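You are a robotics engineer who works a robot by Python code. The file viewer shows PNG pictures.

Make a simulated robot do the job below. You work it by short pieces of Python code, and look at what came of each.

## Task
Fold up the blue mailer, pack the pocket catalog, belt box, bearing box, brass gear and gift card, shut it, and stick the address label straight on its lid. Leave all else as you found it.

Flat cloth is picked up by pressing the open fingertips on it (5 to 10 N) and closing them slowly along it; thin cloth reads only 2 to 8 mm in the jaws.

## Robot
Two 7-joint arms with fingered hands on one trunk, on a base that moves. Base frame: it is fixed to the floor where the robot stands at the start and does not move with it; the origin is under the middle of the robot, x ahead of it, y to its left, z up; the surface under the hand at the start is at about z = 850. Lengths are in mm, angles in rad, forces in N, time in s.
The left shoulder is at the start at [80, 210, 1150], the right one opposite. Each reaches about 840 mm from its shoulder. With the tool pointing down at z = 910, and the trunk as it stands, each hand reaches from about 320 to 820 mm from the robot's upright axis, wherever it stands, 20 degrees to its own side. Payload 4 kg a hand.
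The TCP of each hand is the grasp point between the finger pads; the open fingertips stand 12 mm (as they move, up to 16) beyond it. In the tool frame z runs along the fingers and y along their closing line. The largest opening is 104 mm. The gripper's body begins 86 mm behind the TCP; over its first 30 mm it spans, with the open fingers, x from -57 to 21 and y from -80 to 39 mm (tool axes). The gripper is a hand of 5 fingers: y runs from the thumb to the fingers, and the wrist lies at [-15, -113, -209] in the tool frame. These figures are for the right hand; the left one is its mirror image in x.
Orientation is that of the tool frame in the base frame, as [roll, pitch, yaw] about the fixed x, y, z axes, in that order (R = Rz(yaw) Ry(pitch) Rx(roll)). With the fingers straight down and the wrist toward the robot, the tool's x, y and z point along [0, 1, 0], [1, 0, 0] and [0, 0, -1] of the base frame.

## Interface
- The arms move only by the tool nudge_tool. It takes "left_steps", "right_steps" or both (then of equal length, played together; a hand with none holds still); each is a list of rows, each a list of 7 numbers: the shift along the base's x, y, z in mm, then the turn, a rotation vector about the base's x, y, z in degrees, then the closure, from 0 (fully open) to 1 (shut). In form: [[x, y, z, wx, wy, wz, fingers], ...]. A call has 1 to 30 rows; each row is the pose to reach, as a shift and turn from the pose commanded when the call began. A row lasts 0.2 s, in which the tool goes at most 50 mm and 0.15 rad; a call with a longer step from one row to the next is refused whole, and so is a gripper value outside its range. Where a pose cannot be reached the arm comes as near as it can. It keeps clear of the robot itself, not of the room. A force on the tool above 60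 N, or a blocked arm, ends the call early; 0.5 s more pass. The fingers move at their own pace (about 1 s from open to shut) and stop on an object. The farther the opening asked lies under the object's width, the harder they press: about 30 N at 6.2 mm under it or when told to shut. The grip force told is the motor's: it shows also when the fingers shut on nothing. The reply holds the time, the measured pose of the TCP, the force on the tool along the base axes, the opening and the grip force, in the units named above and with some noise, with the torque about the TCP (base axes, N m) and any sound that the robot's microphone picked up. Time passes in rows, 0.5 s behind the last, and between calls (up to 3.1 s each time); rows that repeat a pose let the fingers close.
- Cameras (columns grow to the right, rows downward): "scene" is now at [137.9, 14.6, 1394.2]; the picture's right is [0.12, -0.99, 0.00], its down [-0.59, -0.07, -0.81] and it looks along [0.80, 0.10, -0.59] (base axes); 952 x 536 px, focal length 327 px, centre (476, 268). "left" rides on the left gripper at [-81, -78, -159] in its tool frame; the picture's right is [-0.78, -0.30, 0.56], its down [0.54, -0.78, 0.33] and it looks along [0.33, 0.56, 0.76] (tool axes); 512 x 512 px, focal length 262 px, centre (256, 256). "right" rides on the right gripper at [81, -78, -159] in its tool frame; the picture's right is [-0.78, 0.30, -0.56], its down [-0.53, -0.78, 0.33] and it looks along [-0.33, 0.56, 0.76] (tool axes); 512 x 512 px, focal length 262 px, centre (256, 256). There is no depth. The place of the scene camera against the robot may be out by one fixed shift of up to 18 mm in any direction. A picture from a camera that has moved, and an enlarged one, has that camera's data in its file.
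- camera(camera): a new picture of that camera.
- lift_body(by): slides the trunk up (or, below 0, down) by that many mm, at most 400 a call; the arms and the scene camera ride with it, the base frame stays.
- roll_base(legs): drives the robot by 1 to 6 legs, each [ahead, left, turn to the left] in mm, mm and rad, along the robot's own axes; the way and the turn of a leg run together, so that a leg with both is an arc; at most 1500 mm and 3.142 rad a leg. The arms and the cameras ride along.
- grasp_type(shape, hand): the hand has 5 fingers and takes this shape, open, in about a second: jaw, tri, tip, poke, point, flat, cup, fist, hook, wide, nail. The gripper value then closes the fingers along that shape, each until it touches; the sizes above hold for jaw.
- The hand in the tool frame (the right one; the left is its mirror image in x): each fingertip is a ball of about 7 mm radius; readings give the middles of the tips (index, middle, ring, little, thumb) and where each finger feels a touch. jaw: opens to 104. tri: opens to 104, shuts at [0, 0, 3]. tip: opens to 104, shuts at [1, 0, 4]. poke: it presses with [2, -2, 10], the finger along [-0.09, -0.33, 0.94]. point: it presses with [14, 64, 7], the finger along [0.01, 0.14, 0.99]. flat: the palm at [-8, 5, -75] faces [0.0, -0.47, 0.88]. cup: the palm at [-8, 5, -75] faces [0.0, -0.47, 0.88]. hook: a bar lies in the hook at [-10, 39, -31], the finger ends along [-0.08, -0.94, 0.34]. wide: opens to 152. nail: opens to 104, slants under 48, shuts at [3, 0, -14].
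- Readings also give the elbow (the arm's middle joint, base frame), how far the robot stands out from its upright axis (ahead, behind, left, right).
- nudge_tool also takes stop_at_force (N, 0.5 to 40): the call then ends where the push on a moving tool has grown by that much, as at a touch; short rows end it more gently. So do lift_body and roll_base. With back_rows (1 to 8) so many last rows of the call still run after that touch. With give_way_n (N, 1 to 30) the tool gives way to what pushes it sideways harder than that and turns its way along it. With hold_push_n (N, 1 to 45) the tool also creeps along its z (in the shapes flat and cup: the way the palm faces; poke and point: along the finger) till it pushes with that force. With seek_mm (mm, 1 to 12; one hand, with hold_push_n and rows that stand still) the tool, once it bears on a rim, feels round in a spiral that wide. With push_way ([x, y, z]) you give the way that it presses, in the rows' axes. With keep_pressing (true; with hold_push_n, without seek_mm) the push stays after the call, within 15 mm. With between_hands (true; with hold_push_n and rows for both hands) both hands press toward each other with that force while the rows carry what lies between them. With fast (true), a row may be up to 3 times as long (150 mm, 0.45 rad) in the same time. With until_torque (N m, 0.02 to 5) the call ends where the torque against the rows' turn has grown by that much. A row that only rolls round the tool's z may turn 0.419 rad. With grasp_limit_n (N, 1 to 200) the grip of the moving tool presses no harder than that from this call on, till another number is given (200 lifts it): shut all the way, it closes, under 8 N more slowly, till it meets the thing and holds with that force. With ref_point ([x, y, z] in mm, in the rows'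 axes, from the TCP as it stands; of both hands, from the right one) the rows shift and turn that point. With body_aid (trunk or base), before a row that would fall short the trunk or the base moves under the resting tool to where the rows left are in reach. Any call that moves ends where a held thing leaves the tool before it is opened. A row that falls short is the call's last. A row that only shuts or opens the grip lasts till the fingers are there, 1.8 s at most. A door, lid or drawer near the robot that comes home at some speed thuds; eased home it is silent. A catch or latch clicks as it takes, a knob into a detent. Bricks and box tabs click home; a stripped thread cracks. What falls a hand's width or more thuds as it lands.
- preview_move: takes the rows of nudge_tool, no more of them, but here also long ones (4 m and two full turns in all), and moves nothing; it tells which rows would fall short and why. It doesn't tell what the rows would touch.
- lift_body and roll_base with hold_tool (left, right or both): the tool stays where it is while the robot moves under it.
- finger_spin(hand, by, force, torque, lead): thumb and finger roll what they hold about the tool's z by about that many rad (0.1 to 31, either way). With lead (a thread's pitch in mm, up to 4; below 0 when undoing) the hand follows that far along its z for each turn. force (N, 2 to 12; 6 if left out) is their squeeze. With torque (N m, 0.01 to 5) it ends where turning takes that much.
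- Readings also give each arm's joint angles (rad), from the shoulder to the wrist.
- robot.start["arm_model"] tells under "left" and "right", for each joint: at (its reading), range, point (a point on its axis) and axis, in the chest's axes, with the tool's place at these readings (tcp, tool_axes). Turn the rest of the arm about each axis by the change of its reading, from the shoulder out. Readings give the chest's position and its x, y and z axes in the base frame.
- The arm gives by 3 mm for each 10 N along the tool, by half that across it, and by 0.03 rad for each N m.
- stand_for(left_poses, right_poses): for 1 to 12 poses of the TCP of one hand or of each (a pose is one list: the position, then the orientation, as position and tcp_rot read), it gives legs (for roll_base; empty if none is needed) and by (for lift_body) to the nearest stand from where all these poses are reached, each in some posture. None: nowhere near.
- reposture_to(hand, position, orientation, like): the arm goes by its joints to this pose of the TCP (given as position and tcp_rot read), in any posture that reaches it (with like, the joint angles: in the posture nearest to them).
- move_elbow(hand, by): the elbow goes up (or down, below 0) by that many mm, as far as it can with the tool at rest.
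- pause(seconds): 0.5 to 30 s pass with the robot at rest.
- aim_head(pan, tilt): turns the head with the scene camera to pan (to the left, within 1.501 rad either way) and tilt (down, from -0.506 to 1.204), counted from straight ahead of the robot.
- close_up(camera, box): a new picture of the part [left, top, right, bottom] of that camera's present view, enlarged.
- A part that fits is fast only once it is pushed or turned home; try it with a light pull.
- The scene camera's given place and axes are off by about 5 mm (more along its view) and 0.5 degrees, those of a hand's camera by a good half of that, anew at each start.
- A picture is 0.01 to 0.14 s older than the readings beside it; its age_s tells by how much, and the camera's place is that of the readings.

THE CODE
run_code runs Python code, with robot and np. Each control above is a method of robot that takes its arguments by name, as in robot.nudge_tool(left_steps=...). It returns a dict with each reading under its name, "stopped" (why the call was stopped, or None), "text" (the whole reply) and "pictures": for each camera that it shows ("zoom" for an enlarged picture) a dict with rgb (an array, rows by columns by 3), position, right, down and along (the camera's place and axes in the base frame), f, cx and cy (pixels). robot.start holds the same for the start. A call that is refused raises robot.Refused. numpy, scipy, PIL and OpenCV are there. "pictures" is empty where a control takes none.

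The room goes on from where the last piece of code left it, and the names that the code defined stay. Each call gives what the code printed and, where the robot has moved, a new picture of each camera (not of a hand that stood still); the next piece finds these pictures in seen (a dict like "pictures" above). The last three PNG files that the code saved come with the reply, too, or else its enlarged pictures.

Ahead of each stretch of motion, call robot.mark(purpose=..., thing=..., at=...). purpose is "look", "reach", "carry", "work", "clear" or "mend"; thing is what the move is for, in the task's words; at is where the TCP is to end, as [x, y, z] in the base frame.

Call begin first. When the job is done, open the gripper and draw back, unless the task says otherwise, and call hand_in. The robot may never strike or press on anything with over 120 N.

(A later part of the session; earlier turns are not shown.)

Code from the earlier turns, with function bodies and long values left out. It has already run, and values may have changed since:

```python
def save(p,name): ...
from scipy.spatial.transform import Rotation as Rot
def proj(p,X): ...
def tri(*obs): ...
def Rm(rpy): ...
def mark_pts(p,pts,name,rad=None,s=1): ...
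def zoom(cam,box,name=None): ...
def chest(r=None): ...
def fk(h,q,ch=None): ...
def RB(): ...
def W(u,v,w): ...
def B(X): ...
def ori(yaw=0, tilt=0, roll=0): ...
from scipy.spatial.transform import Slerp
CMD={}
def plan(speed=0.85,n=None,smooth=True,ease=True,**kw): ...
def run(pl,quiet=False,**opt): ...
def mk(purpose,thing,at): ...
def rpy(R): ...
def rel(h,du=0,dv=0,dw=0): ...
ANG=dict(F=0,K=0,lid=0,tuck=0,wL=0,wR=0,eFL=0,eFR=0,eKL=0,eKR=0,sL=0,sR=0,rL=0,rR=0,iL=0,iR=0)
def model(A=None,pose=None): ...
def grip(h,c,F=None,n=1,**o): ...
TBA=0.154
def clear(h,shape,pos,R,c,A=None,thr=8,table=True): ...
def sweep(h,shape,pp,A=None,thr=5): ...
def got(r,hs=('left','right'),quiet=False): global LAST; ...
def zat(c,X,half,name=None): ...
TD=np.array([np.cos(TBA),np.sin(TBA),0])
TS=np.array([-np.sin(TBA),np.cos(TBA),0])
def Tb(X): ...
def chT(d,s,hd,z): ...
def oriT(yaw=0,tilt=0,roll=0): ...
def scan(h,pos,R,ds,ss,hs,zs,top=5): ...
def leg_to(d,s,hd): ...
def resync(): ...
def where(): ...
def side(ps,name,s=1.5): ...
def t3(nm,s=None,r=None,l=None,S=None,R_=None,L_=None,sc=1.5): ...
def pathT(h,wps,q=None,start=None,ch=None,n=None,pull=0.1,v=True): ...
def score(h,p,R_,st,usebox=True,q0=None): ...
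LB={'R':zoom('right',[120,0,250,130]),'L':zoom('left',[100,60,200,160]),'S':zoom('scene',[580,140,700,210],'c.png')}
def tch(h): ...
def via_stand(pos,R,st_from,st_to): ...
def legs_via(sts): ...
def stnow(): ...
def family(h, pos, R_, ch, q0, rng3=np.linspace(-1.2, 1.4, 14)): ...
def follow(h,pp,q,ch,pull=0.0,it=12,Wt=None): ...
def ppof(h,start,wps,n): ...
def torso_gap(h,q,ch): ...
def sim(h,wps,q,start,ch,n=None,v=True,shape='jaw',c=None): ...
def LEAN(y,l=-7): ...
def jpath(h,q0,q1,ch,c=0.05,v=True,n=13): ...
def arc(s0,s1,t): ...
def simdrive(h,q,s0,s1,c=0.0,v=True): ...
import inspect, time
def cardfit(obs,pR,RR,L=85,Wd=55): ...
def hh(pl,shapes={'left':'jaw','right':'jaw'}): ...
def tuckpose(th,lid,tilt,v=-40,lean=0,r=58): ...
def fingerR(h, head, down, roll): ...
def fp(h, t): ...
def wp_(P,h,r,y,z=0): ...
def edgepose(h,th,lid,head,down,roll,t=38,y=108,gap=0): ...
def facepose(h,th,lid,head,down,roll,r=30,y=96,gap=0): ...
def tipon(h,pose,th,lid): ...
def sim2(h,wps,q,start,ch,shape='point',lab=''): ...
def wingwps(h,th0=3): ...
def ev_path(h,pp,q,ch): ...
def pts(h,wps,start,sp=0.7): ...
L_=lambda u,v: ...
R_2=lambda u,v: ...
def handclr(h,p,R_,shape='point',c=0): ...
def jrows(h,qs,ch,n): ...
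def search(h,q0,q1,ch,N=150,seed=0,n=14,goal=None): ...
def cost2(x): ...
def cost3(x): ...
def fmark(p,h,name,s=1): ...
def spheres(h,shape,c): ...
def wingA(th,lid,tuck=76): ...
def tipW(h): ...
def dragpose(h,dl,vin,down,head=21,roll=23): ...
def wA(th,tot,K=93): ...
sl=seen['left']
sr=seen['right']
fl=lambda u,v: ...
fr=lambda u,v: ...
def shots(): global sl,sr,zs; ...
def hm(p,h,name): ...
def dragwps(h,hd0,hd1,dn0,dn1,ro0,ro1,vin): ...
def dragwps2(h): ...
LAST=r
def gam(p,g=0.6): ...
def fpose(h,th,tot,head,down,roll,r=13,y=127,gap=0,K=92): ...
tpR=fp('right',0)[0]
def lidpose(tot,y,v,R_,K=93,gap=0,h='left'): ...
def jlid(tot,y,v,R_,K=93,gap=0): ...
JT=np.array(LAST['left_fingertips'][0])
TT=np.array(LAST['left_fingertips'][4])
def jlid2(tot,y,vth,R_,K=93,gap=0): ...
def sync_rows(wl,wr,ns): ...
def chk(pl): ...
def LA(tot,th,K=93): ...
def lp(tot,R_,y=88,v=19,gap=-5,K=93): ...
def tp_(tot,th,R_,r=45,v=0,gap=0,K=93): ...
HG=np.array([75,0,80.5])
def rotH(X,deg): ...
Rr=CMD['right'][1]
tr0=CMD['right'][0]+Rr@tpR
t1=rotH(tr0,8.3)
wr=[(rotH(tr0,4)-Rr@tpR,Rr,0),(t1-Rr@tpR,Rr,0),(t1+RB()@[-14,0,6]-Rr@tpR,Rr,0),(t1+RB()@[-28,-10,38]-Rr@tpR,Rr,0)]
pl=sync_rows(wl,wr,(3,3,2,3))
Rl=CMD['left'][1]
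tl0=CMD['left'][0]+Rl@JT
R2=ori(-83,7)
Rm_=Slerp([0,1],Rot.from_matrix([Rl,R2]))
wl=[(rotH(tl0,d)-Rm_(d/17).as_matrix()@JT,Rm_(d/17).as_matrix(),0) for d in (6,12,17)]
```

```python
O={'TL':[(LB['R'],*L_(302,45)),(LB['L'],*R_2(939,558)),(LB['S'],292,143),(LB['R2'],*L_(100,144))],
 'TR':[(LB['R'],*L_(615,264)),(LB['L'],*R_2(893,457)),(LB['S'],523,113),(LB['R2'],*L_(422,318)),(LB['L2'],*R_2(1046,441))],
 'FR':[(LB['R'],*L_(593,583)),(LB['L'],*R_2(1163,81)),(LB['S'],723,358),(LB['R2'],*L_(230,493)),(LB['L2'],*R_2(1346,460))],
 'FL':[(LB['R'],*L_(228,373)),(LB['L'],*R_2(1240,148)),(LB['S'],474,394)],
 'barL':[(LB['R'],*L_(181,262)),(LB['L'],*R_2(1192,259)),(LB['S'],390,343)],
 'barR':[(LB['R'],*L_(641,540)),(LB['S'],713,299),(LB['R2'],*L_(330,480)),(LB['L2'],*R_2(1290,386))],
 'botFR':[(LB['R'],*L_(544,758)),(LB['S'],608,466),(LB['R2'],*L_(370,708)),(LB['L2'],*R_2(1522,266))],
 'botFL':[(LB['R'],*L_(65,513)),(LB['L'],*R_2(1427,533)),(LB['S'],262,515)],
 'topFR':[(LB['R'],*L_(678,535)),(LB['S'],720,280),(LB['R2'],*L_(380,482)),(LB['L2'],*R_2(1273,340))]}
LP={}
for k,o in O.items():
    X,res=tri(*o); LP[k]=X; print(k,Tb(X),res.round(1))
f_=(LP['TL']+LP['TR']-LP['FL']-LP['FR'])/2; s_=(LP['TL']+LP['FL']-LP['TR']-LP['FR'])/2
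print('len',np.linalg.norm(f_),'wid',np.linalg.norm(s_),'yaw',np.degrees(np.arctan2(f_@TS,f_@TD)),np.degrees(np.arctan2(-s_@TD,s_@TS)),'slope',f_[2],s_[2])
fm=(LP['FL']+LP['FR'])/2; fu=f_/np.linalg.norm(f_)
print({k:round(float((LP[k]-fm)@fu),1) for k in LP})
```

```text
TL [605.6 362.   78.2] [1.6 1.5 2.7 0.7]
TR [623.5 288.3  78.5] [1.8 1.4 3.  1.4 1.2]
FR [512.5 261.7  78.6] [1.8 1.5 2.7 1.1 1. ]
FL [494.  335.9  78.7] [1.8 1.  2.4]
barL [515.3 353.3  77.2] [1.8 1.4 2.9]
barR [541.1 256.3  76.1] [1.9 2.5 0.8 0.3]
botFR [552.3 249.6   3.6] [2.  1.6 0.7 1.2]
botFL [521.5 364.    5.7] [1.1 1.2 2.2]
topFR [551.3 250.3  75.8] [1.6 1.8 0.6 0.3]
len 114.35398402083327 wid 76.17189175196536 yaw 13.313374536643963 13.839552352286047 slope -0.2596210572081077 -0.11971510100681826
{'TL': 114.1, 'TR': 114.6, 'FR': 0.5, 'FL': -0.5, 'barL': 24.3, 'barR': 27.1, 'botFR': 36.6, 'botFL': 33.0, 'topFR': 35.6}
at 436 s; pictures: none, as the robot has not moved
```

```python
ANG.update(K=91,lid=90,tuck=90,wL=88,wR=88); PM=model()
LY=13.5; LF=fm.copy(); LF[2]=850+78.5; LU=Rot.from_euler('z',TBA+np.radians(LY)).apply([1,0,0]); LV=np.cross([0,0,1],LU)
def gpose(back=0,up=0,tilt=60,dy=0,c=0.7,side=0): return LF+LU*(14-back)+LV*side+[0,0,1.8+up],oriT(LY+dy,tilt),c
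res=[]; t0=time.time()
for dy in (0,10):
  g=gpose(dy=dy)
  for d,s,hd in ((-230,-60,0),(-230,0,0),(-280,-60,0),(-280,0,0),(-280,-60,15),(-280,0,15),(-230,-80,15),(-320,0,10),(-320,-80,10),(-280,60,10)):
    for z in (1233,1130):
        c2=chT(d,s,hd,z)
        for q,mg,P,dc,dt,db in family('left',g[0],g[1],c2,np.array([0.2,0.8,-0.4,1.0,0.0,0.5,0.3]),np.array([-1.2,-0.8,-0.4,0.0,0.4])):
            res.append((min(dc,70)/70+min(mg,0.6)+min(dt,12)/20+min(db,30)/60,dy,d,s,hd,z,round(dc),round(dt),round(db),round(mg,2),round(torso_gap('left',q,c2)),q.round(2).tolist(),Tb(P[3]).round().tolist()))
print(time.time()-t0,len(res))
for r_ in sorted([r_ for r_ in res if r_[10]>25],key=lambda r:-r[0])[:24]: print(round(r_[0],2),r_[1:])
```

```text
2.122199296951294 139
2.7 (0, -230, -60, 0, 1233, 73, 19, 99, np.float64(0.79), 44, [0.26, 0.57, 0.0, 0.82, -0.07, 0.3, 0.07], [-7.0, 186.0, 120.0])
2.7 (0, -230, -60, 0, 1233, 85, 19, 66, np.float64(0.79), 33, [0.07, 0.59, 0.4, 0.82, -0.61, 0.34, 0.38], [5.0, 151.0, 124.0])
2.7 (10, -230, -60, 0, 1233, 81, 19, 120, np.float64(0.77), 53, [0.35, 0.6, -0.4, 0.81, 1.08, 0.47, -0.84], [-5.0, 209.0, 126.0])
2.7 (10, -230, -60, 0, 1233, 101, 18, 86, np.float64(0.77), 40, [0.16, 0.58, 0.0, 0.81, 0.69, 0.39, -0.68], [-2.0, 173.0, 122.0])
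2.7 (10, -230, -60, 0, 1233, 115, 18, 53, np.float64(0.77), 29, [-0.02, 0.6, 0.4, 0.81, 0.2, 0.35, -0.42], [7.0, 138.0, 126.0])
2.7 (10, -230, 0, 0, 1233, 75, 19, 124, np.float64(0.81), 32, [0.03, 0.55, 0.0, 0.84, 0.93, 0.48, -0.92], [-6.0, 213.0, 118.0])
2.56 (10, -230, -60, 0, 1233, 60, 19, 145, np.float64(0.77), 68, [0.51, 0.66, -0.8, 0.81, 1.41, 0.58, -0.91], [-2.0, 246.0, 139.0])
2.55 (10, -280, 0, 0, 1233, 91, 19, 111, np.float64(0.45), 35, [-0.08, 0.8, 0.4, 0.48, 0.33, 0.53, -0.6], [4.0, 184.0, 162.0])
2.55 (10, -280, 0, 0, 1233, 76, 19, 134, np.float64(0.45), 43, [0.02, 0.78, 0.0, 0.48, 0.76, 0.57, -0.72], [1.0, 214.0, 157.0])
2.53 (0, -230, -60, 0, 1233, 58, 19, 135, np.float64(0.79), 57, [0.44, 0.59, -0.4, 0.82, 0.49, 0.32, -0.27], [-13.0, 221.0, 124.0])
2.53 (0, -280, 0, 0, 1233, 64, 19, 121, np.float64(0.52), 37, [-0.02, 0.76, 0.4, 0.55, -0.19, 0.41, -0.09], [-4.0, 198.0, 154.0])
2.52 (0, -280, -60, 0, 1233, 76, 19, 97, np.float64(0.42), 49, [0.13, 0.81, 0.4, 0.46, -0.47, 0.45, 0.16], [7.0, 167.0, 164.0])
2.5 (0, -280, -60, 0, 1233, 68, 19, 120, np.float64(0.42), 57, [0.23, 0.8, 0.0, 0.46, 0.01, 0.44, -0.01], [-2.0, 195.0, 160.0])
2.49 (10, -280, -60, 0, 1233, 108, 19, 85, np.float64(0.39), 45, [0.05, 0.83, 0.4, 0.43, 0.09, 0.49, -0.38], [12.0, 151.0, 168.0])
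2.49 (10, -280, -60, 0, 1233, 97, 19, 107, np.float64(0.39), 53, [0.15, 0.81, 0.0, 0.43, 0.55, 0.52, -0.52], [5.0, 179.0, 163.0])
2.49 (10, -280, -60, 0, 1233, 72, 18, 144, np.float64(0.39), 72, [0.33, 0.87, -0.8, 0.43, 1.36, 0.64, -0.68], [7.0, 233.0, 180.0])
2.49 (10, -280, -60, 0, 1233, 85, 18, 128, np.float64(0.39), 62, [0.24, 0.83, -0.4, 0.43, 0.97, 0.57, -0.62], [4.0, 207.0, 168.0])
2.48 (0, -280, -60, 15, 1130, 74, 19, 91, np.float64(0.38), 40, [-0.17, 1.03, 0.4, 0.42, -0.42, 0.27, 0.07], [-6.0, 179.0, 112.0])
2.48 (0, -230, 0, 0, 1233, 54, 19, 137, np.float64(0.85), 35, [0.12, 0.52, 0.0, 0.89, 0.39, 0.3, -0.39], [-15.0, 225.0, 114.0])
2.48 (10, -230, 0, 0, 1233, 54, 19, 148, np.float64(0.81), 46, [0.22, 0.57, -0.4, 0.84, 1.25, 0.58, -1.02], [-4.0, 249.0, 122.0])
2.46 (10, -280, 0, 15, 1130, 83, 19, 106, np.float64(0.36), 27, [-0.35, 1.04, 0.4, 0.4, 0.55, 0.44, -0.89], [-5.0, 194.0, 114.0])
2.44 (10, -230, -80, 15, 1130, 52, 19, 144, np.float64(0.75), 66, [0.19, 0.9, -0.8, 0.78, 1.83, 0.52, -1.25], [-6.0, 256.0, 85.0])
2.44 (0, -230, -80, 15, 1233, 75, 19, 103, np.float64(0.34), 36, [-0.11, 0.86, 0.4, 0.38, -0.47, 0.49, 0.14], [10.0, 168.0, 174.0])
2.44 (10, -280, 0, 15, 1130, 68, 19, 130, np.float64(0.36), 35, [-0.27, 1.03, 0.0, 0.4, 1.01, 0.49, -1.01], [-7.0, 222.0, 110.0])
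at 436 s; pictures: none, as the robot has not moved
```

```python
Rl=CMD['left'][1]; Rr=CMD['right'][1]
wl=[(rel('left',0,3,22),Rl,0),(rel('left',5,35,75),ori(-62,14),0.35)]
R3=fingerR('right',45,52,0)
wr=[(rel('right',-3,-22,22),Rr,0),(W(-125,-190,175),R3,0)]
pl=sync_rows(wl,wr,(3,5)); chk(pl); sweep('left','jaw',pl['left'][1:],thr=3); sweep('right','point',pl['right'],thr=8)
mk('clear','blue mailer',wl[-1][0])
r=run(pl); shots(); save(zat('scene',W(0,0,70),50),'zs.png')
```

```text
left margin 0.69 [0.81, 1.05, -1.14, 1.46, 1.52, -1.17, -0.68] torso 100 err 0.0 maxrot 0.077 maxstep 15 card 181 table 138
right margin 0.28 [1.41, 1.8, -2.0, 2.17, 1.05, -0.02, 0.42] torso 95 err 0.0 maxrot 0.027 maxstep 31 card 533 table 168
t 437.9 stopped:  {}
L [ -9.2 113.  154.7] yaw -62 roll 0 tilt 14 F [-0.6 -1.   0.3] gap 68.6 grip 5.1 elb [-323.9  394.5  226.3] q [0.81, 1.04, -1.13, 1.48, 1.51, -1.18, -0.68]
R [-123.9 -188.   177.4] yaw 43 roll -3 tilt 24 F [-0.1  0.3 -1.7] gap 96.1 grip 0.1 elb [-441.6 -516.6  461.9] q [1.42, 1.81, -2.0, 2.18, 0.98, -0.02, 0.49]
at 438 s; pictures: scene, right, left, zlr.png, zs.png
```

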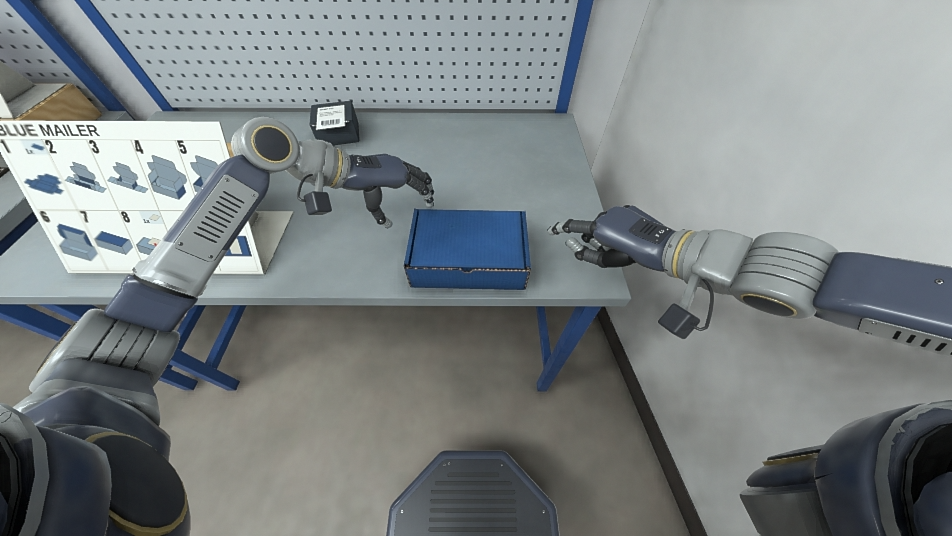

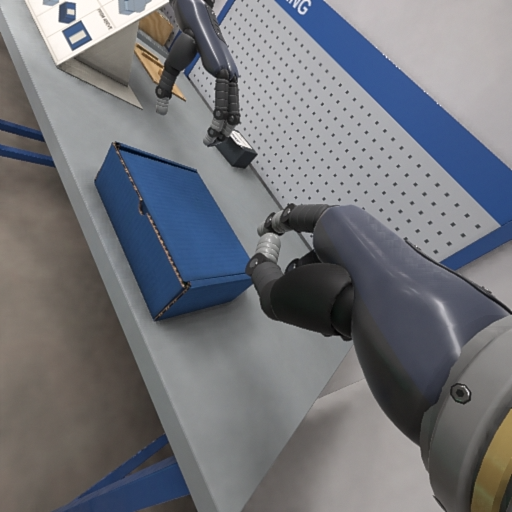

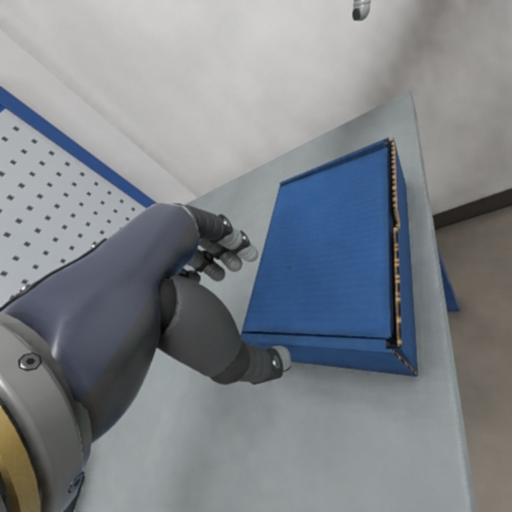

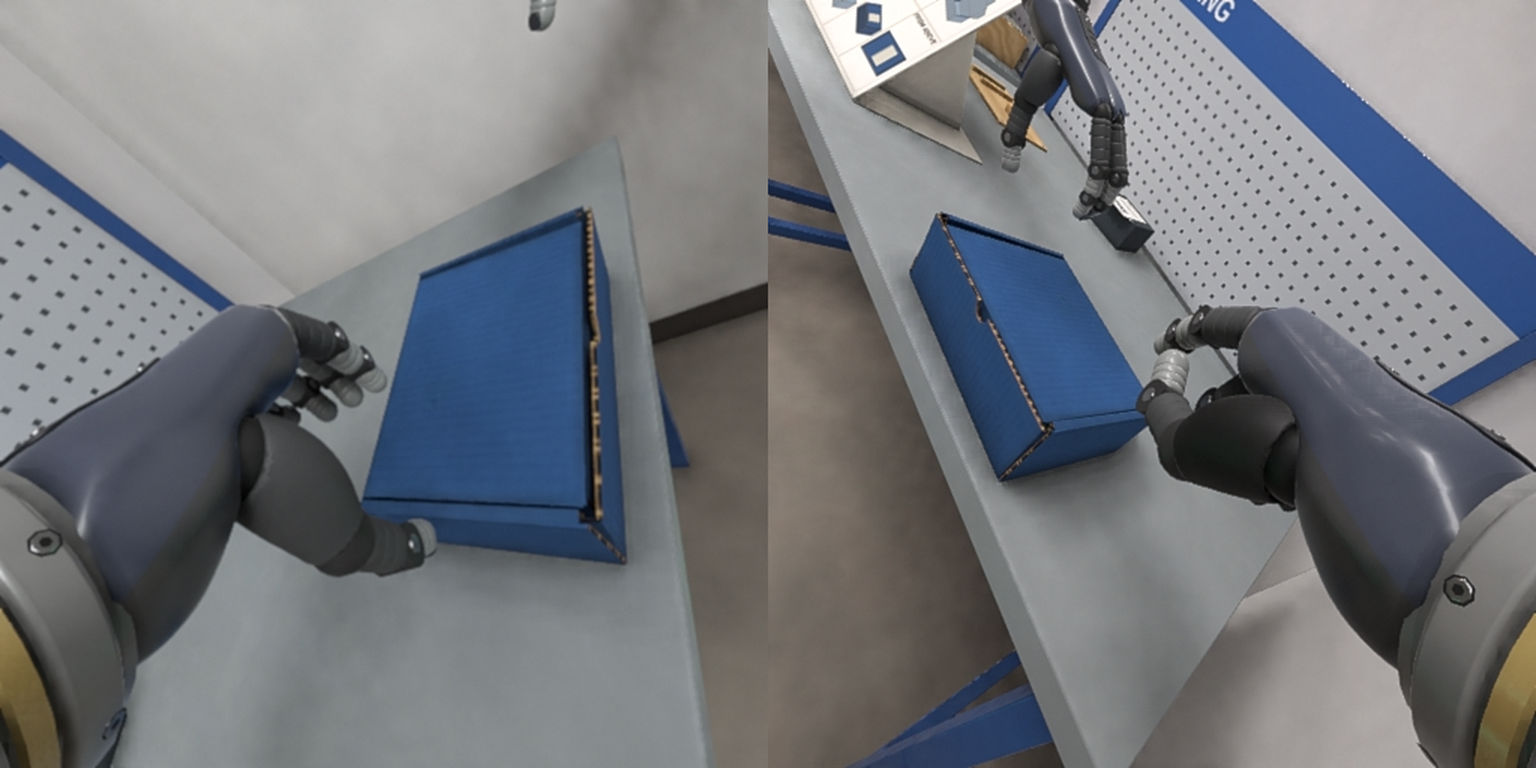

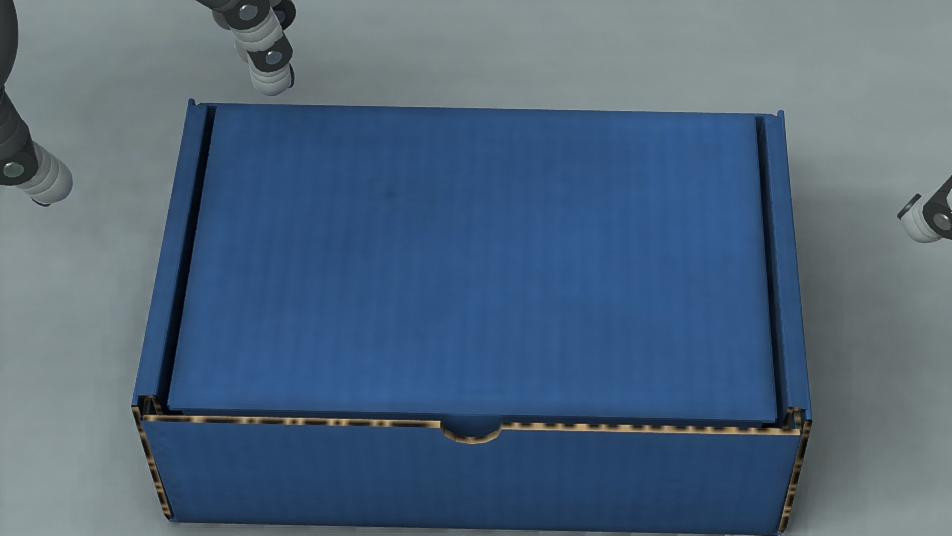

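```python
zs=zat('scene',W(0,0,70),50)
c1=zoom('scene',[125,215,265,280],'c1.png'); c2_=zoom('right',[30,0,160,100],'c2.png')
cs={'BL':((216,105),(365,498)),'BR':((757,114),(421,277)),'FR':((776,421),(581,221)),'FL':((168,409),(585,505))}
rr={'BL':(1062,257),'FR':(1046,420),'FL':(947,222)}
for k,(a_,b_) in cs.items():
    o=[(zs,*a_),(sl,*L_(*b_))]+([(sr,*R_2(*rr[k]))] if k in rr else [])
    X,res=tri(*o); print(k,B(X),res.round(1))
```

```text
BL [ 72.  111.8  83.4] [2.6 1.2 1.7]
BR [  70.  -109.6   87.2] [1.2 1.2]
FR [ -76.3 -108.5   79.7] [0.3 1.2 1. ]
FL [-75.5 110.6  79.7] [1.4 1.1 1.5]
at 438 s; pictures: c1.png, c2.png
```

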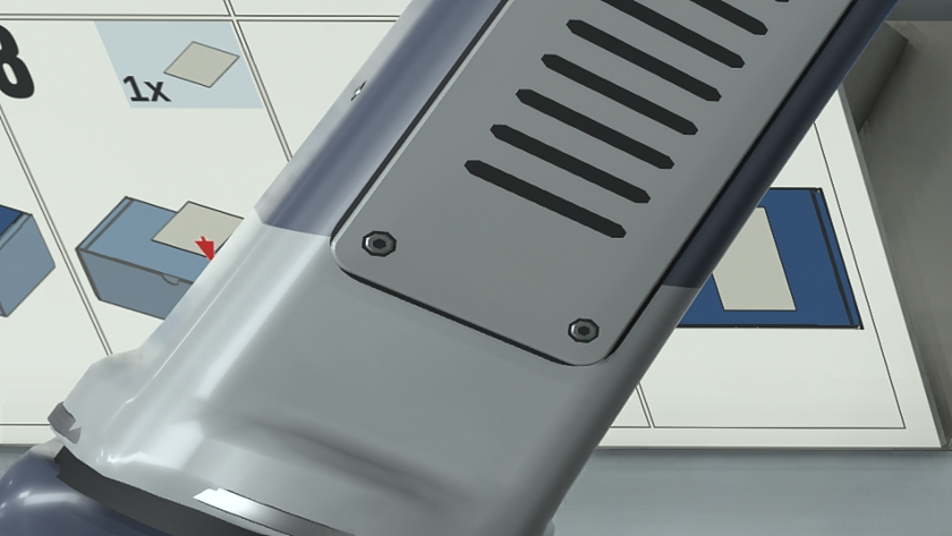

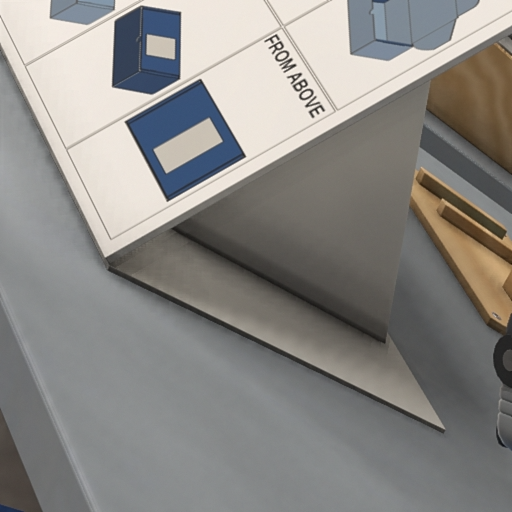

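```python
ANG.update(K=92,lid=89.5); PM=model()
QN={h:np.array(LAST[h+'_joint angles']) for h in ('left','right')}; st=stnow()
for S3 in ((-245,-70,0,st[3]),(-270,-70,0,st[3])):
    c2=chT(*S3); print(S3)
    for h in QN: simdrive(h,QN[h],st,S3,0.35)
    for dy in (0,8):
        g=gpose(dy=dy); pre=gpose(back=55,up=12,dy=dy)
        for q,mg,P,dc,dt,db in family('left',pre[0],pre[1],c2,np.array([0.3,0.6,-0.2,1.0,0.3,0.35,-0.2]),np.array([-0.7,-0.4,-0.1])):
            print('  dy',dy,q.round(2).tolist(),round(dc),round(torso_gap('left',q,c2))); jpath('left',QN['left'],q,c2,c=0.5,n=21)
            qg,e=sim2('left',[g],q,pre,c2,lab='in'); qq,e=sim2('left',[gpose(back=25,up=6,dy=dy),gpose(back=70,up=70,dy=dy),gpose(back=110,up=120,dy=dy-15,side=-60)],qg,e,c2,lab='out')
```

```text
(-245, -70, 0, 1232.2)
left drive: card 70 table 164 box 125 hand-card 156 hand-box 58 end [307.   51.  156.9]
right drive: card 596 table 219 box 153 hand-card 556 hand-box 89 end [ 185.1 -247.9  177.9]
  dy 0 [0.69, 0.49, -0.7, 1.07, 0.91, 0.27, -0.6] 58 61
  joint path: card 49 table 31 box 141 hand-card 117 hand-box 127 low 51 torso 61 tilt -60 [[307.0, 51.0, 157.0], [366.0, 60.0, 163.0], [416.0, 85.0, 165.0], [454.0, 123.0, 161.0], [477.0, 168.0, 150.0], [485.0, 216.0, 132.0], [477.0, 262.0, 109.0]]
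    in l card 46 table 18 box 145 margin 0.68 torso 64 err 0.0 dqmax 0.12 sum 1.1 [0.57, 0.72, -0.78, 0.72, 0.91, 0.42, -0.4] elb [-12. 250. 148.]
    out l card 35 table 20 box 103 margin 0.76 torso 36 err 0.0 dqmax 0.35 sum 4.0 [0.34, 0.35, -0.07, 1.54, 1.02, -0.34, -0.93] elb [-83. 168.  94.]
  dy 0 [0.52, 0.44, -0.4, 1.07, 0.48, 0.22, -0.32] 65 50
  joint path: card 56 table 31 box 121 hand-card 119 hand-box 127 low 51 torso 50 tilt -60 [[307.0, 51.0, 157.0], [374.0, 63.0, 169.0], [428.0, 93.0, 176.0], [467.0, 135.0, 174.0], [487.0, 183.0, 162.0], [491.0, 229.0, 140.0], [479.0, 269.0, 113.0]]
    in l card 59 table 19 box 123 margin 0.68 torso 52 err 0.0 dqmax 0.12 sum 0.9 [0.45, 0.66, -0.44, 0.72, 0.51, 0.36, -0.22] elb [-12. 221. 136.]
    out l card 34 table 20 box 109 margin 0.76 torso 41 err 0.0 dqmax 0.25 sum 3.6 [0.83, 0.43, -0.73, 1.54, 0.75, -0.18, -0.44] elb [-96. 230. 104.]
  dy 0 [0.34, 0.42, -0.1, 1.07, -0.02, 0.2, 0.06] 72 40
  joint path: card 63 table 31 box 100 hand-card 122 hand-box 127 low 51 torso 40 tilt -60 [[307.0, 51.0, 157.0], [384.0, 67.0, 177.0], [443.0, 104.0, 191.0], [482.0, 153.0, 192.0], [498.0, 205.0, 179.0], [496.0, 249.0, 153.0], [480.0, 279.0, 119.0]]
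    in l card 72 table 19 box 100 margin 0.68 torso 42 err 0.0 dqmax 0.12 sum 0.8 [0.3, 0.64, -0.07, 0.72, -0.0, 0.34, 0.04] elb [ -6. 188. 131.]
    out l card 34 table 20 box 102 margin 0.76 torso 41 err 0.0 dqmax 0.35 sum 3.7 [0.98, 0.51, -0.98, 1.54, 0.24, -0.13, 0.19] elb [-99. 262. 116.]
  dy 8 [0.6, 0.49, -0.7, 1.07, 1.34, 0.44, -1.03] 81 58
  joint path: card 60 table 31 box 125 hand-card 133 hand-box 127 low 51 torso 58 tilt -60 [[307.0, 51.0, 157.0], [365.0, 45.0, 172.0], [416.0, 60.0, 184.0], [458.0, 92.0, 187.0], [485.0, 139.0, 177.0], [494.0, 195.0, 154.0], [483.0, 252.0, 120.0]]
    in l card 64 table 18 box 129 margin 0.68 torso 61 err 0.0 dqmax 0.12 sum 1.2 [0.49, 0.71, -0.76, 0.71, 1.29, 0.53, -0.77] elb [ -4. 238. 147.]
    out l card 68 table 20 box 117 margin 0.30 torso 50 err 0.0 dqmax 0.30 sum 5.4 [0.85, 0.45, -0.89, 1.57, 2.57, 0.25, -2.25] elb [-96. 238. 107.]
  dy 8 [0.44, 0.44, -0.4, 1.07, 1.12, 0.36, -0.96] 91 47
  joint path: card 65 table 31 box 107 hand-card 136 hand-box 127 low 51 torso 47 tilt -60 [[307.0, 51.0, 157.0], [370.0, 44.0, 181.0], [424.0, 59.0, 199.0], [466.0, 93.0, 204.0], [492.0, 141.0, 192.0], [499.0, 197.0, 165.0], [485.0, 254.0, 124.0]]
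    in l card 76 table 18 box 111 margin 0.68 torso 50 err 0.0 dqmax 0.12 sum 1.2 [0.4, 0.67, -0.51, 0.71, 1.05, 0.47, -0.71] elb [ -6. 215. 138.]
    out l card 68 table 20 box 87 margin 0.13 torso 34 err 0.0 dqmax 0.52 sum 7.0 [0.75, 0.4, -0.74, 1.57, 2.73, 0.22, -2.48] elb [-95. 219. 101.]
  dy 8 [0.25, 0.42, -0.1, 1.07, 0.86, 0.29, -0.82] 98 37
  joint path: card 70 table 30 box 87 hand-card 140 hand-box 127 low 51 torso 37 tilt -60 [[307.0, 51.0, 157.0], [376.0, 43.0, 190.0], [432.0, 59.0, 215.0], [475.0, 96.0, 222.0], [500.0, 145.0, 208.0], [504.0, 201.0, 174.0], [487.0, 256.0, 127.0]]
    in l card 89 table 18 box 90 margin 0.68 torso 40 err 0.0 dqmax 0.12 sum 1.2 [0.3, 0.65, -0.24, 0.71, 0.77, 0.42, -0.61] elb [ -5. 192. 132.]
    out l card 67 table 20 box 23 margin 0.76 torso -6 err 0.0 dqmax 0.40 sum 5.9 [-0.55, 0.5, 1.03, 1.57, 0.87, -0.43, -1.23] elb [-56.  54. 115.]
(-270, -70, 0, 1232.2)
left drive: card 83 table 165 box 125 hand-card 153 hand-box 58 end [282.   51.  156.9]
right drive: card 598 table 219 box 153 hand-card 555 hand-box 89 end [ 160.1 -247.9  177.9]
  dy 0 [0.62, 0.58, -0.7, 0.95, 0.95, 0.32, -0.58] 55 65
  joint path: card 48 table 31 box 147 hand-card 113 hand-box 108 low 51 torso 65 tilt -60 [[282.0, 51.0, 157.0], [346.0, 61.0, 164.0], [400.0, 86.0, 167.0], [442.0, 125.0, 163.0], [469.0, 170.0, 151.0], [480.0, 218.0, 133.0], [475.0, 263.0, 110.0]]
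    in l card 47 table 18 box 151 margin 0.50 torso 68 err 0.0 dqmax 0.14 sum 1.3 [0.48, 0.82, -0.8, 0.53, 0.93, 0.48, -0.32] elb [ -7. 249. 169.]
    out l card 35 table 20 box 110 margin 0.59 torso 39 err 0.0 dqmax 0.28 sum 4.3 [0.32, 0.42, -0.08, 1.44, 1.06, -0.31, -0.97] elb [-87. 174. 101.]
  dy 0 [0.47, 0.53, -0.4, 0.95, 0.55, 0.26, -0.35] 63 54
  joint path: card 54 table 31 box 128 hand-card 112 hand-box 108 low 51 torso 54 tilt -60 [[282.0, 51.0, 157.0], [353.0, 65.0, 171.0], [412.0, 96.0, 178.0], [454.0, 139.0, 177.0], [478.0, 186.0, 164.0], [485.0, 232.0, 142.0], [476.0, 270.0, 114.0]]
    in l card 57 table 19 box 130 margin 0.50 torso 57 err 0.0 dqmax 0.14 sum 1.1 [0.4, 0.78, -0.48, 0.53, 0.55, 0.43, -0.2] elb [ -8. 224. 157.]
    out l card 34 table 20 box 114 margin 0.59 torso 44 err 0.0 dqmax 0.21 sum 3.8 [0.72, 0.49, -0.66, 1.44, 0.78, -0.15, -0.46] elb [-98. 232. 111.]
  dy 0 [0.31, 0.51, -0.1, 0.95, 0.07, 0.23, -0.02] 70 44
  joint path: card 53 table 31 box 106 hand-card 111 hand-box 108 low 51 torso 44 tilt -60 [[282.0, 51.0, 157.0], [363.0, 70.0, 179.0], [426.0, 109.0, 193.0], [468.0, 159.0, 195.0], [488.0, 210.0, 182.0], [490.0, 253.0, 155.0], [477.0, 281.0, 120.0]]
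    in l card 69 table 19 box 107 margin 0.50 torso 46 err 0.0 dqmax 0.14 sum 0.9 [0.29, 0.76, -0.1, 0.53, 0.08, 0.41, -0.01] elb [ -4. 195. 151.]
    out l card 34 table 20 box 108 margin 0.59 torso 44 err 0.0 dqmax 0.31 sum 3.5 [0.85, 0.55, -0.87, 1.44, 0.3, -0.11, 0.13] elb [-101.  259.  121.]
  dy 8 [0.54, 0.58, -0.7, 0.94, 1.35, 0.47, -0.97] 79 63
  joint path: card 63 table 31 box 127 hand-card 128 hand-box 108 low 51 torso 63 tilt -60 [[282.0, 51.0, 157.0], [345.0, 47.0, 173.0], [401.0, 62.0, 184.0], [446.0, 96.0, 186.0], [477.0, 143.0, 176.0], [489.0, 198.0, 152.0], [480.0, 254.0, 119.0]]
    in l card 69 table 18 box 132 margin 0.49 torso 65 err 0.0 dqmax 0.14 sum 1.4 [0.4, 0.82, -0.78, 0.52, 1.27, 0.57, -0.65] elb [  1. 234. 169.]
    out l card 68 table 20 box 123 margin 0.38 torso 54 err 0.0 dqmax 0.30 sum 5.4 [0.75, 0.51, -0.82, 1.47, 2.48, 0.24, -2.14] elb [-98. 241. 114.]
  dy 8 [0.39, 0.53, -0.4, 0.94, 1.1, 0.39, -0.9] 89 51
  joint path: card 68 table 31 box 112 hand-card 129 hand-box 108 low 51 torso 51 tilt -60 [[282.0, 51.0, 157.0], [350.0, 47.0, 181.0], [409.0, 65.0, 198.0], [455.0, 101.0, 203.0], [484.0, 149.0, 191.0], [493.0, 203.0, 163.0], [482.0, 256.0, 123.0]]
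    in l card 78 table 18 box 116 margin 0.49 torso 54 err 0.0 dqmax 0.14 sum 1.4 [0.34, 0.79, -0.53, 0.52, 1.02, 0.52, -0.61] elb [ -1. 215. 159.]
    out l card 68 table 20 box 92 margin 0.25 torso 37 err 0.0 dqmax 0.52 sum 6.9 [0.66, 0.47, -0.68, 1.47, 2.62, 0.21, -2.35] elb [-98. 224. 109.]
  dy 8 [0.23, 0.51, -0.1, 0.94, 0.81, 0.32, -0.76] 97 41
  joint path: card 72 table 30 box 92 hand-card 130 hand-box 108 low 51 torso 41 tilt -60 [[282.0, 51.0, 157.0], [357.0, 49.0, 190.0], [418.0, 70.0, 214.0], [464.0, 109.0, 221.0], [491.0, 159.0, 207.0], [498.0, 212.0, 174.0], [484.0, 261.0, 127.0]]
    in l card 88 table 18 box 95 margin 0.49 torso 44 err 0.0 dqmax 0.14 sum 1.3 [0.26, 0.76, -0.25, 0.52, 0.73, 0.48, -0.53] elb [ -1. 194. 154.]
    out l card 67 table 20 box 39 margin 0.59 torso 4 err 0.0 dqmax 0.26 sum 5.3 [-0.39, 0.51, 0.81, 1.47, 0.86, -0.36, -1.17] elb [-68.  75. 114.]
at 438 s; pictures: none, as the robot has not moved
```

```python
S3=(-260,-70,0,st[3]); DY=2
pre=gpose(back=55,up=8,dy=DY)
mk('reach','address label',gpose(dy=DY)[0])
r=robot.roll_base(legs=legs_via([S3[:3]])); got(r,quiet=True); resync(); where()
ch=chest(); q0=np.array(LAST['left_joint angles'])
q=family('left',pre[0],pre[1],ch,np.array([0.35,0.5,-0.25,1.0,0.4,0.25,-0.3]),np.array([-0.25]))[0][0]; print(q.round(2))
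oo=jpath('left',q0,q,ch,c=0.35,n=25)
# dispenser clearance of the hand along the joint path
DC=LF+LU*(35+55)-[0,0,40]
def disp(X):
    Y=X-DC; e=np.abs(np.stack([Y@LU,Y@LV,Y[:,2]],-1))-[65,60,40]; return np.linalg.norm(np.maximum(e,0),axis=1)
S_=spheres('left','jaw',0.35)[1]
dd=[(disp(p+S_[:,:3]@R_.T)-S_[:,3]).min() for p,R_ in [fk('left',q0+(q-q0)*t,ch)[:2] for t in np.linspace(0,1,30)]]; print(np.round(dd))
if oo[0]>35 and min(dd)>15 and oo[1]>10:
    r=robot.reposture_to(hand='left',position=[float(v) for v in pre[0]],orientation=[float(v) for v in rpy(pre[1])],like=[float(v) for v in q]); got(r,hs=('left',)); resync(); where()
    zs=zat('scene',LF+LU*20,50,'zs.png'); zl=zat('left',LF+LU*30,110,'zl.png')
```

```text
robot [-257.2  -69.5] -0.1 chest z 1232.5 [-608.0, 232.0] head [0.002, 0.949]
  left [291.1  52.5 154.6] yaw -63 roll 0 tilt 14 elb [-17.4 337.7 224.8] F [-1.  -0.1  0.1] gap 66.9 grip 0.0 [0.82, 1.04, -1.13, 1.48, 1.51, -1.18, -0.68]
  right [ 168.8 -246.3  176.5] yaw 43 roll -3 tilt 24 elb [-152.7 -569.6  461. ] F [0.1 0.2 0.6] gap 96.1 grip 0.1 [1.42, 1.81, -2.0, 2.19, 0.98, -0.03, 0.49]
[ 0.4  0.5 -0.2  1.   0.5  0.3 -0.4]
  joint path: card 61 table 26 box 111 hand-card 119 hand-box 112 low 41 torso 47 tilt -60 [[288.0, 51.0, 156.0], [351.0, 58.0, 173.0], [404.0, 79.0, 186.0], [445.0, 111.0, 191.0], [474.0, 150.0, 186.0], [489.0, 191.0, 171.0], [491.0, 230.0, 148.0], [482.0, 263.0, 120.0], [463.0, 289.0, 88.0]]
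[298. 286. 275. 264. 254. 244. 234. 224. 215. 204. 193. 181. 170. 158. 147. 135. 124. 114. 103.  94.  85.  78.  73.  69.  67.  66.  67.  62.  57.  53.]
t 442.7 stopped:  {}
L [353.7 385.9  89.2] yaw 17 roll 0 tilt 60 F [ 0.6  0.5 -0.6] gap 66.9 grip 0.1 elb [-172.8  274.1  107.7] q [0.37, 0.48, -0.23, 0.99, 0.48, 0.26, -0.37]
robot [-257.3  -69.5] -0.1 chest z 1232.8 [-608.0, 232.0] head [0.002, 0.949]
  left [463.1 289.   89.2] yaw 16 roll 0 tilt 60 elb [-65.6 187.7 107.7] F [ 0.6  0.5 -0.6] gap 66.9 grip 0.1 [0.37, 0.48, -0.23, 0.99, 0.48, 0.26, -0.37]
  right [ 169.  -246.7  176.3] yaw 43 roll -3 tilt 24 elb [-152.7 -569.6  461. ] F [0.  0.1 0.3] gap 96.1 grip 0.1 [1.42, 1.81, -2.0, 2.19, 0.98, -0.03, 0.49]
at 443 s; pictures: scene, right, left, zs.png, zl.png
```

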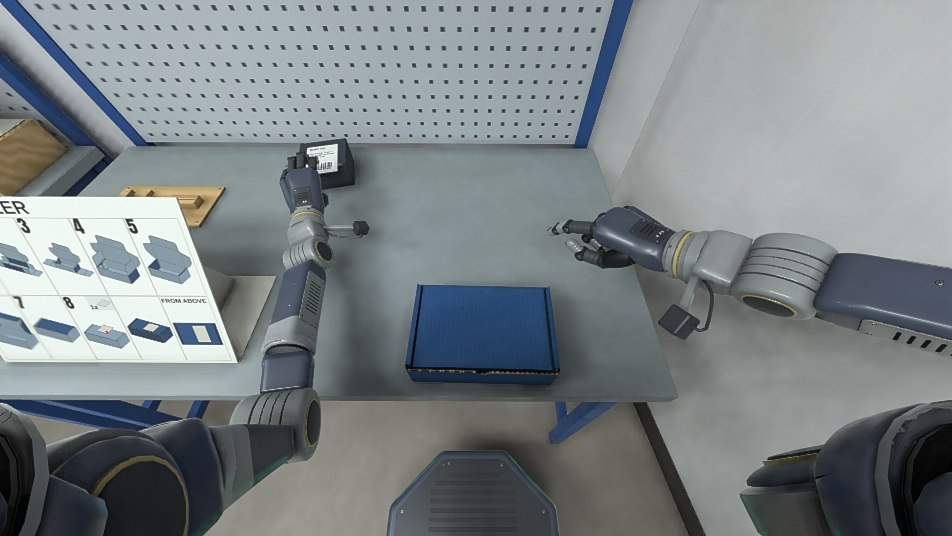

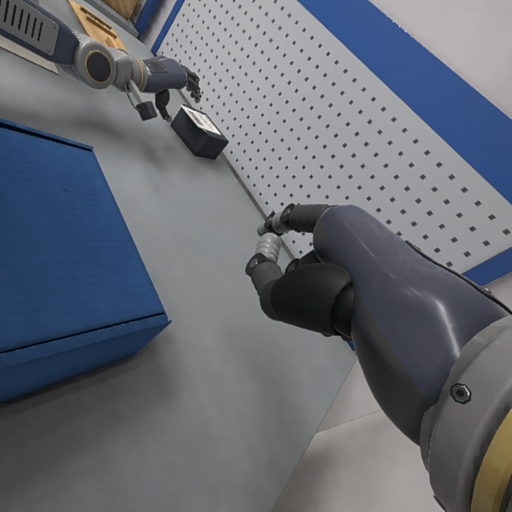

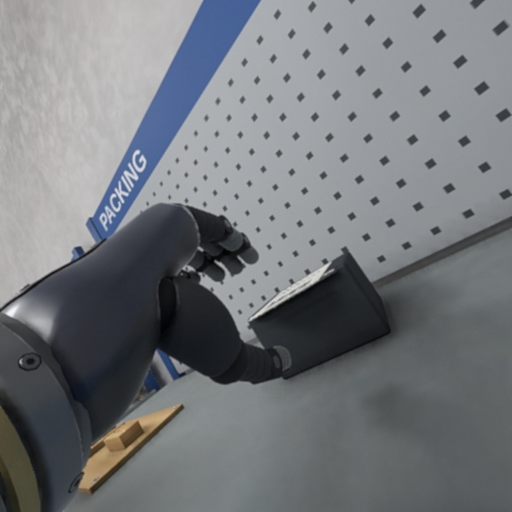

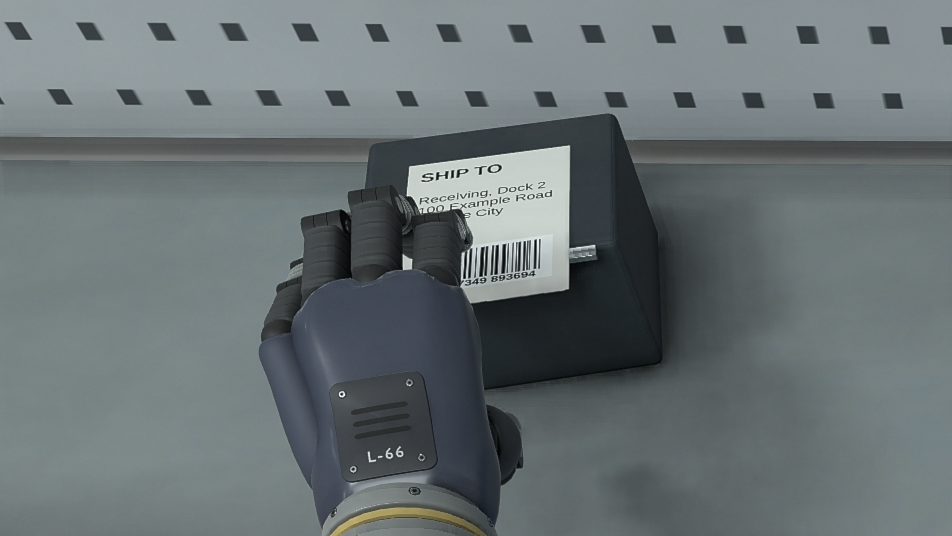

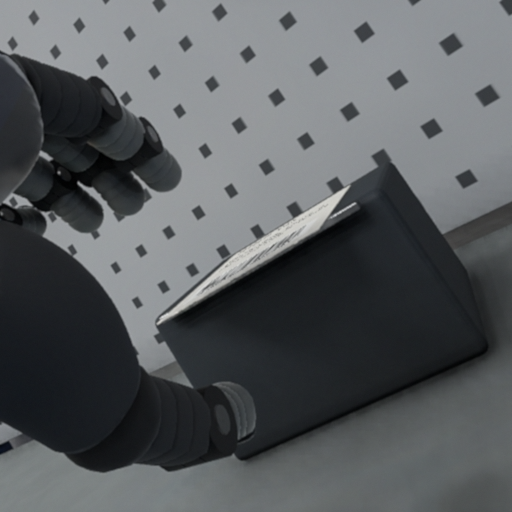

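```python
zr=zat('right',LF+LU*20,45,'zr.png')
FRn,res=tri((zs,569,290),(zl,319,230)); print('FR',Tb(FRn),res.round(1),'old',Tb(LP['FR']))
TRn,res=tri((zs,570,145),(zl,350,185)); print('TR',Tb(TRn),res.round(1),'old',Tb(LP['TR']))
mark_pts(zl,[LP[k] for k in ('TL','TR','FR','FL')],'zl.png',s=2); mark_pts(zs,[LP[k] for k in ('TL','TR','FR','FL')],'zs.png')
```

```text
FR [507.6 260.   78.7] [2. 2.] old [512.5 261.7  78.6]
TR [618.9 287.2  78.9] [2.1 2.1] old [623.5 288.3  78.5]
at 443 s; pictures: zr.png, zl.png, zs.png
```

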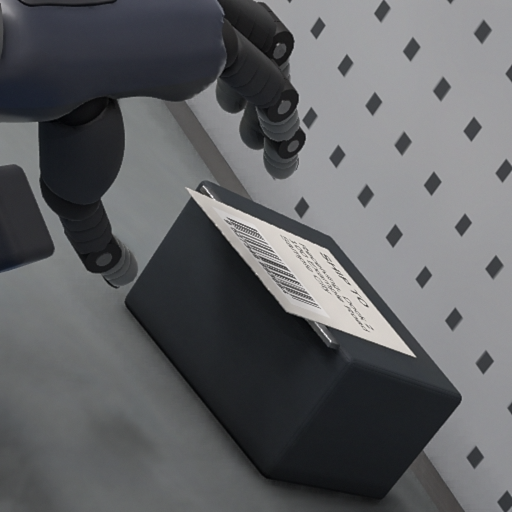

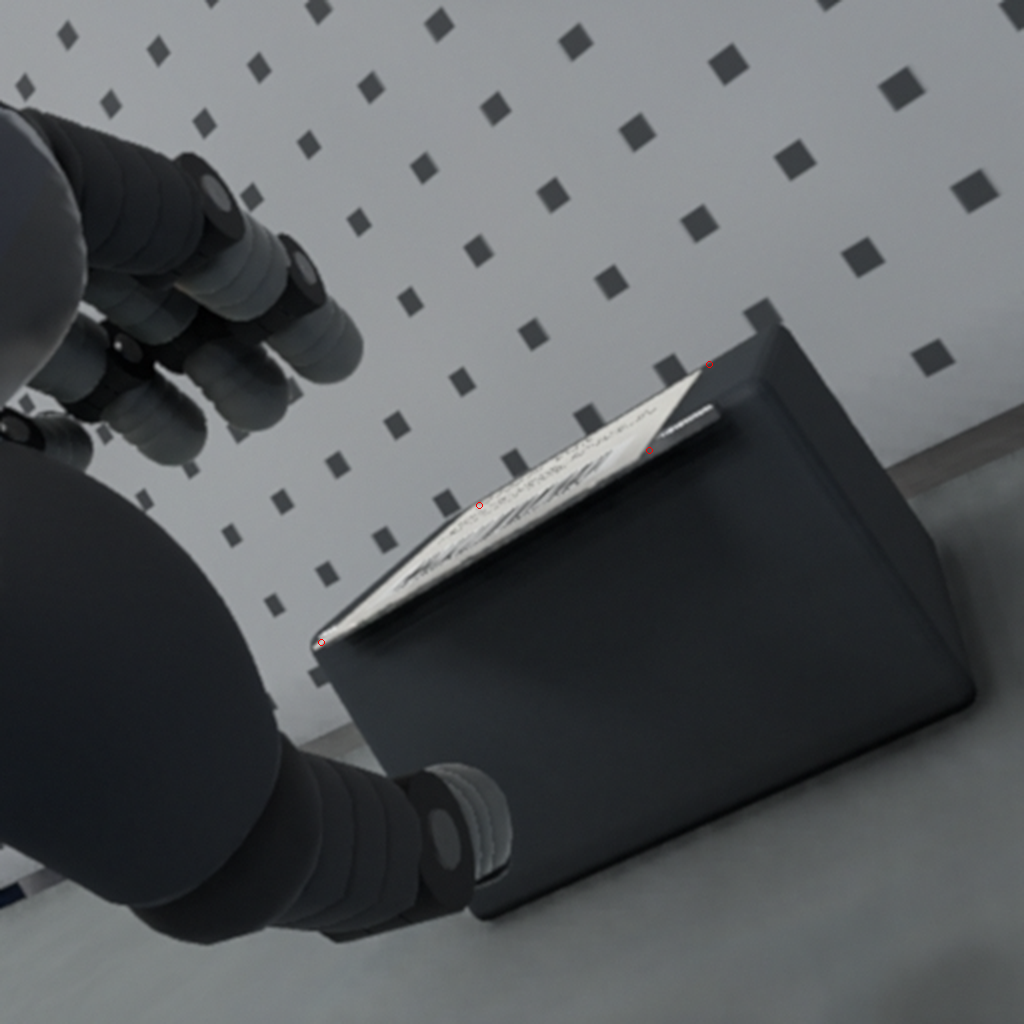

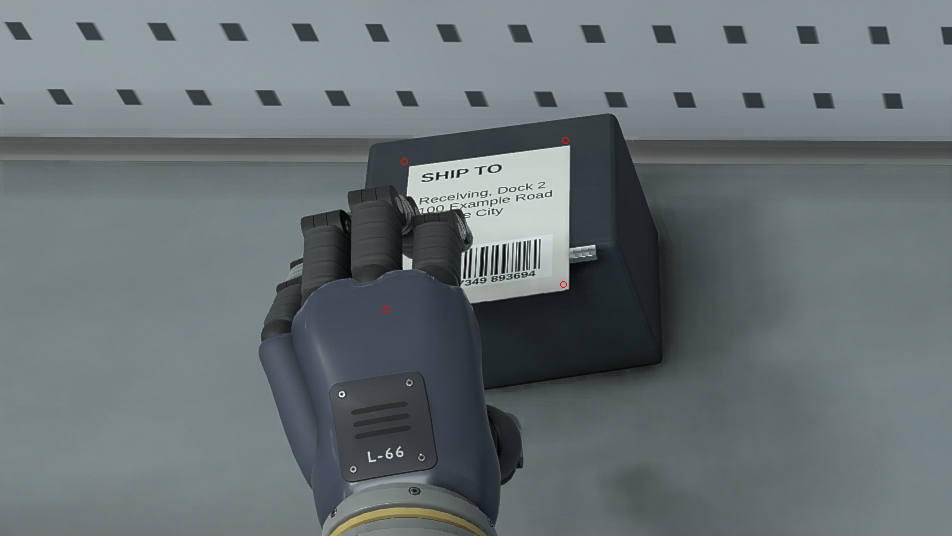

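```python
FRn,res=tri((zs,569,290),(zl,319,230),(zr,287,312)); print('FR',Tb(FRn),res.round(1))
FLn,res=tri((zl,157,324),(zr,186,188)); print('FL',Tb(FLn),res.round(1),'old',Tb(LP['FL']))
th=np.array(LAST['left_position'])+Rm(LAST['left_tcp_rot'])@np.array(LAST['left_fingertips'][4]); X,res=tri((zl,228,410),(zr,118,268)); print('thumb',Tb(th),Tb(X),res.round(1),proj(zr,th))
LF2=(FRn+FLn)/2; print('shift',(LF2-LF)@LU,(LF2-LF)@LV,(LF2-LF)[2])
```

```text
FR [510.8 260.9  77.9] [1.7 2.7 1.5]
FL [498.5 341.2  77.2] [1.5 1.5] old [494.  335.9  78.7]
thumb [445.7 284.3  51.5] [453.5 292.   49.8] [1.4 1.4] [113.1 265.9]
shift 1.9138055211618863 1.8108014236141756 -0.9618621361635178
at 443 s; pictures: none, as the robot has not moved
```

```python
LF=LF-1.5*LU-0.8*LV
g=gpose(dy=DY,c=0.7); g1=gpose(back=20,up=1,dy=DY,c=0.65)
pl=plan(left=[g1,g],speed=0.35); chk(pl)
mk('reach','address label',g[0])
r=run(pl,quiet=True)
r=grip('left',1,10)
zs=zat('scene',LF+LU*20,50,'zs.png'); zl=zat('left',LF+LU*20,110); zr=zat('right',LF+LU*20,45); side([zl,zr],'zlr.png'); print(LAST['left_fingertips'])
```

```text
left margin 0.57 [0.35, 0.72, -0.3, 0.61, 0.47, 0.4, -0.26] torso 47 err 0.0 maxrot 0.003 maxstep 16 card 69 table 19
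t 446.1 stopped:  {'left_mean force': [-0.12, 0.08, 0.19], 'right_mean force': [-0.08, 0.18, -0.13]}
L [406.6 399.3  83.4] yaw 16 roll -0 tilt 60 F [ 0.7 -0.1  2.5] gap 0.7 grip 10.0 elb [-120.6  296.   143. ] q [0.35, 0.7, -0.3, 0.65, 0.46, 0.37, -0.25]
R [  70.  -155.5  176.5] yaw 44 roll -3 tilt 24 F [-0.3 -0.2  0.4] gap 96.1 grip 0.0 elb [-245.  -484.7  461. ] q [1.42, 1.81, -2.0, 2.19, 0.98, -0.03, 0.49]
  touch left [[413.0, 395.9, 80.1], [409.2, 412.9, 79.9], [401.6, 427.1, 79.1], None, [396.0, 396.3, 78.4]]
[[-6.5, 3.6, 4.0], [10.8, 5.4, 3.0], [28.1, 1.8, -0.8], [43.2, 1.5, -12.0], [0.0, -9.8, 3.4]]
at 446 s; pictures: scene, left, zs.png, zlr.png
```

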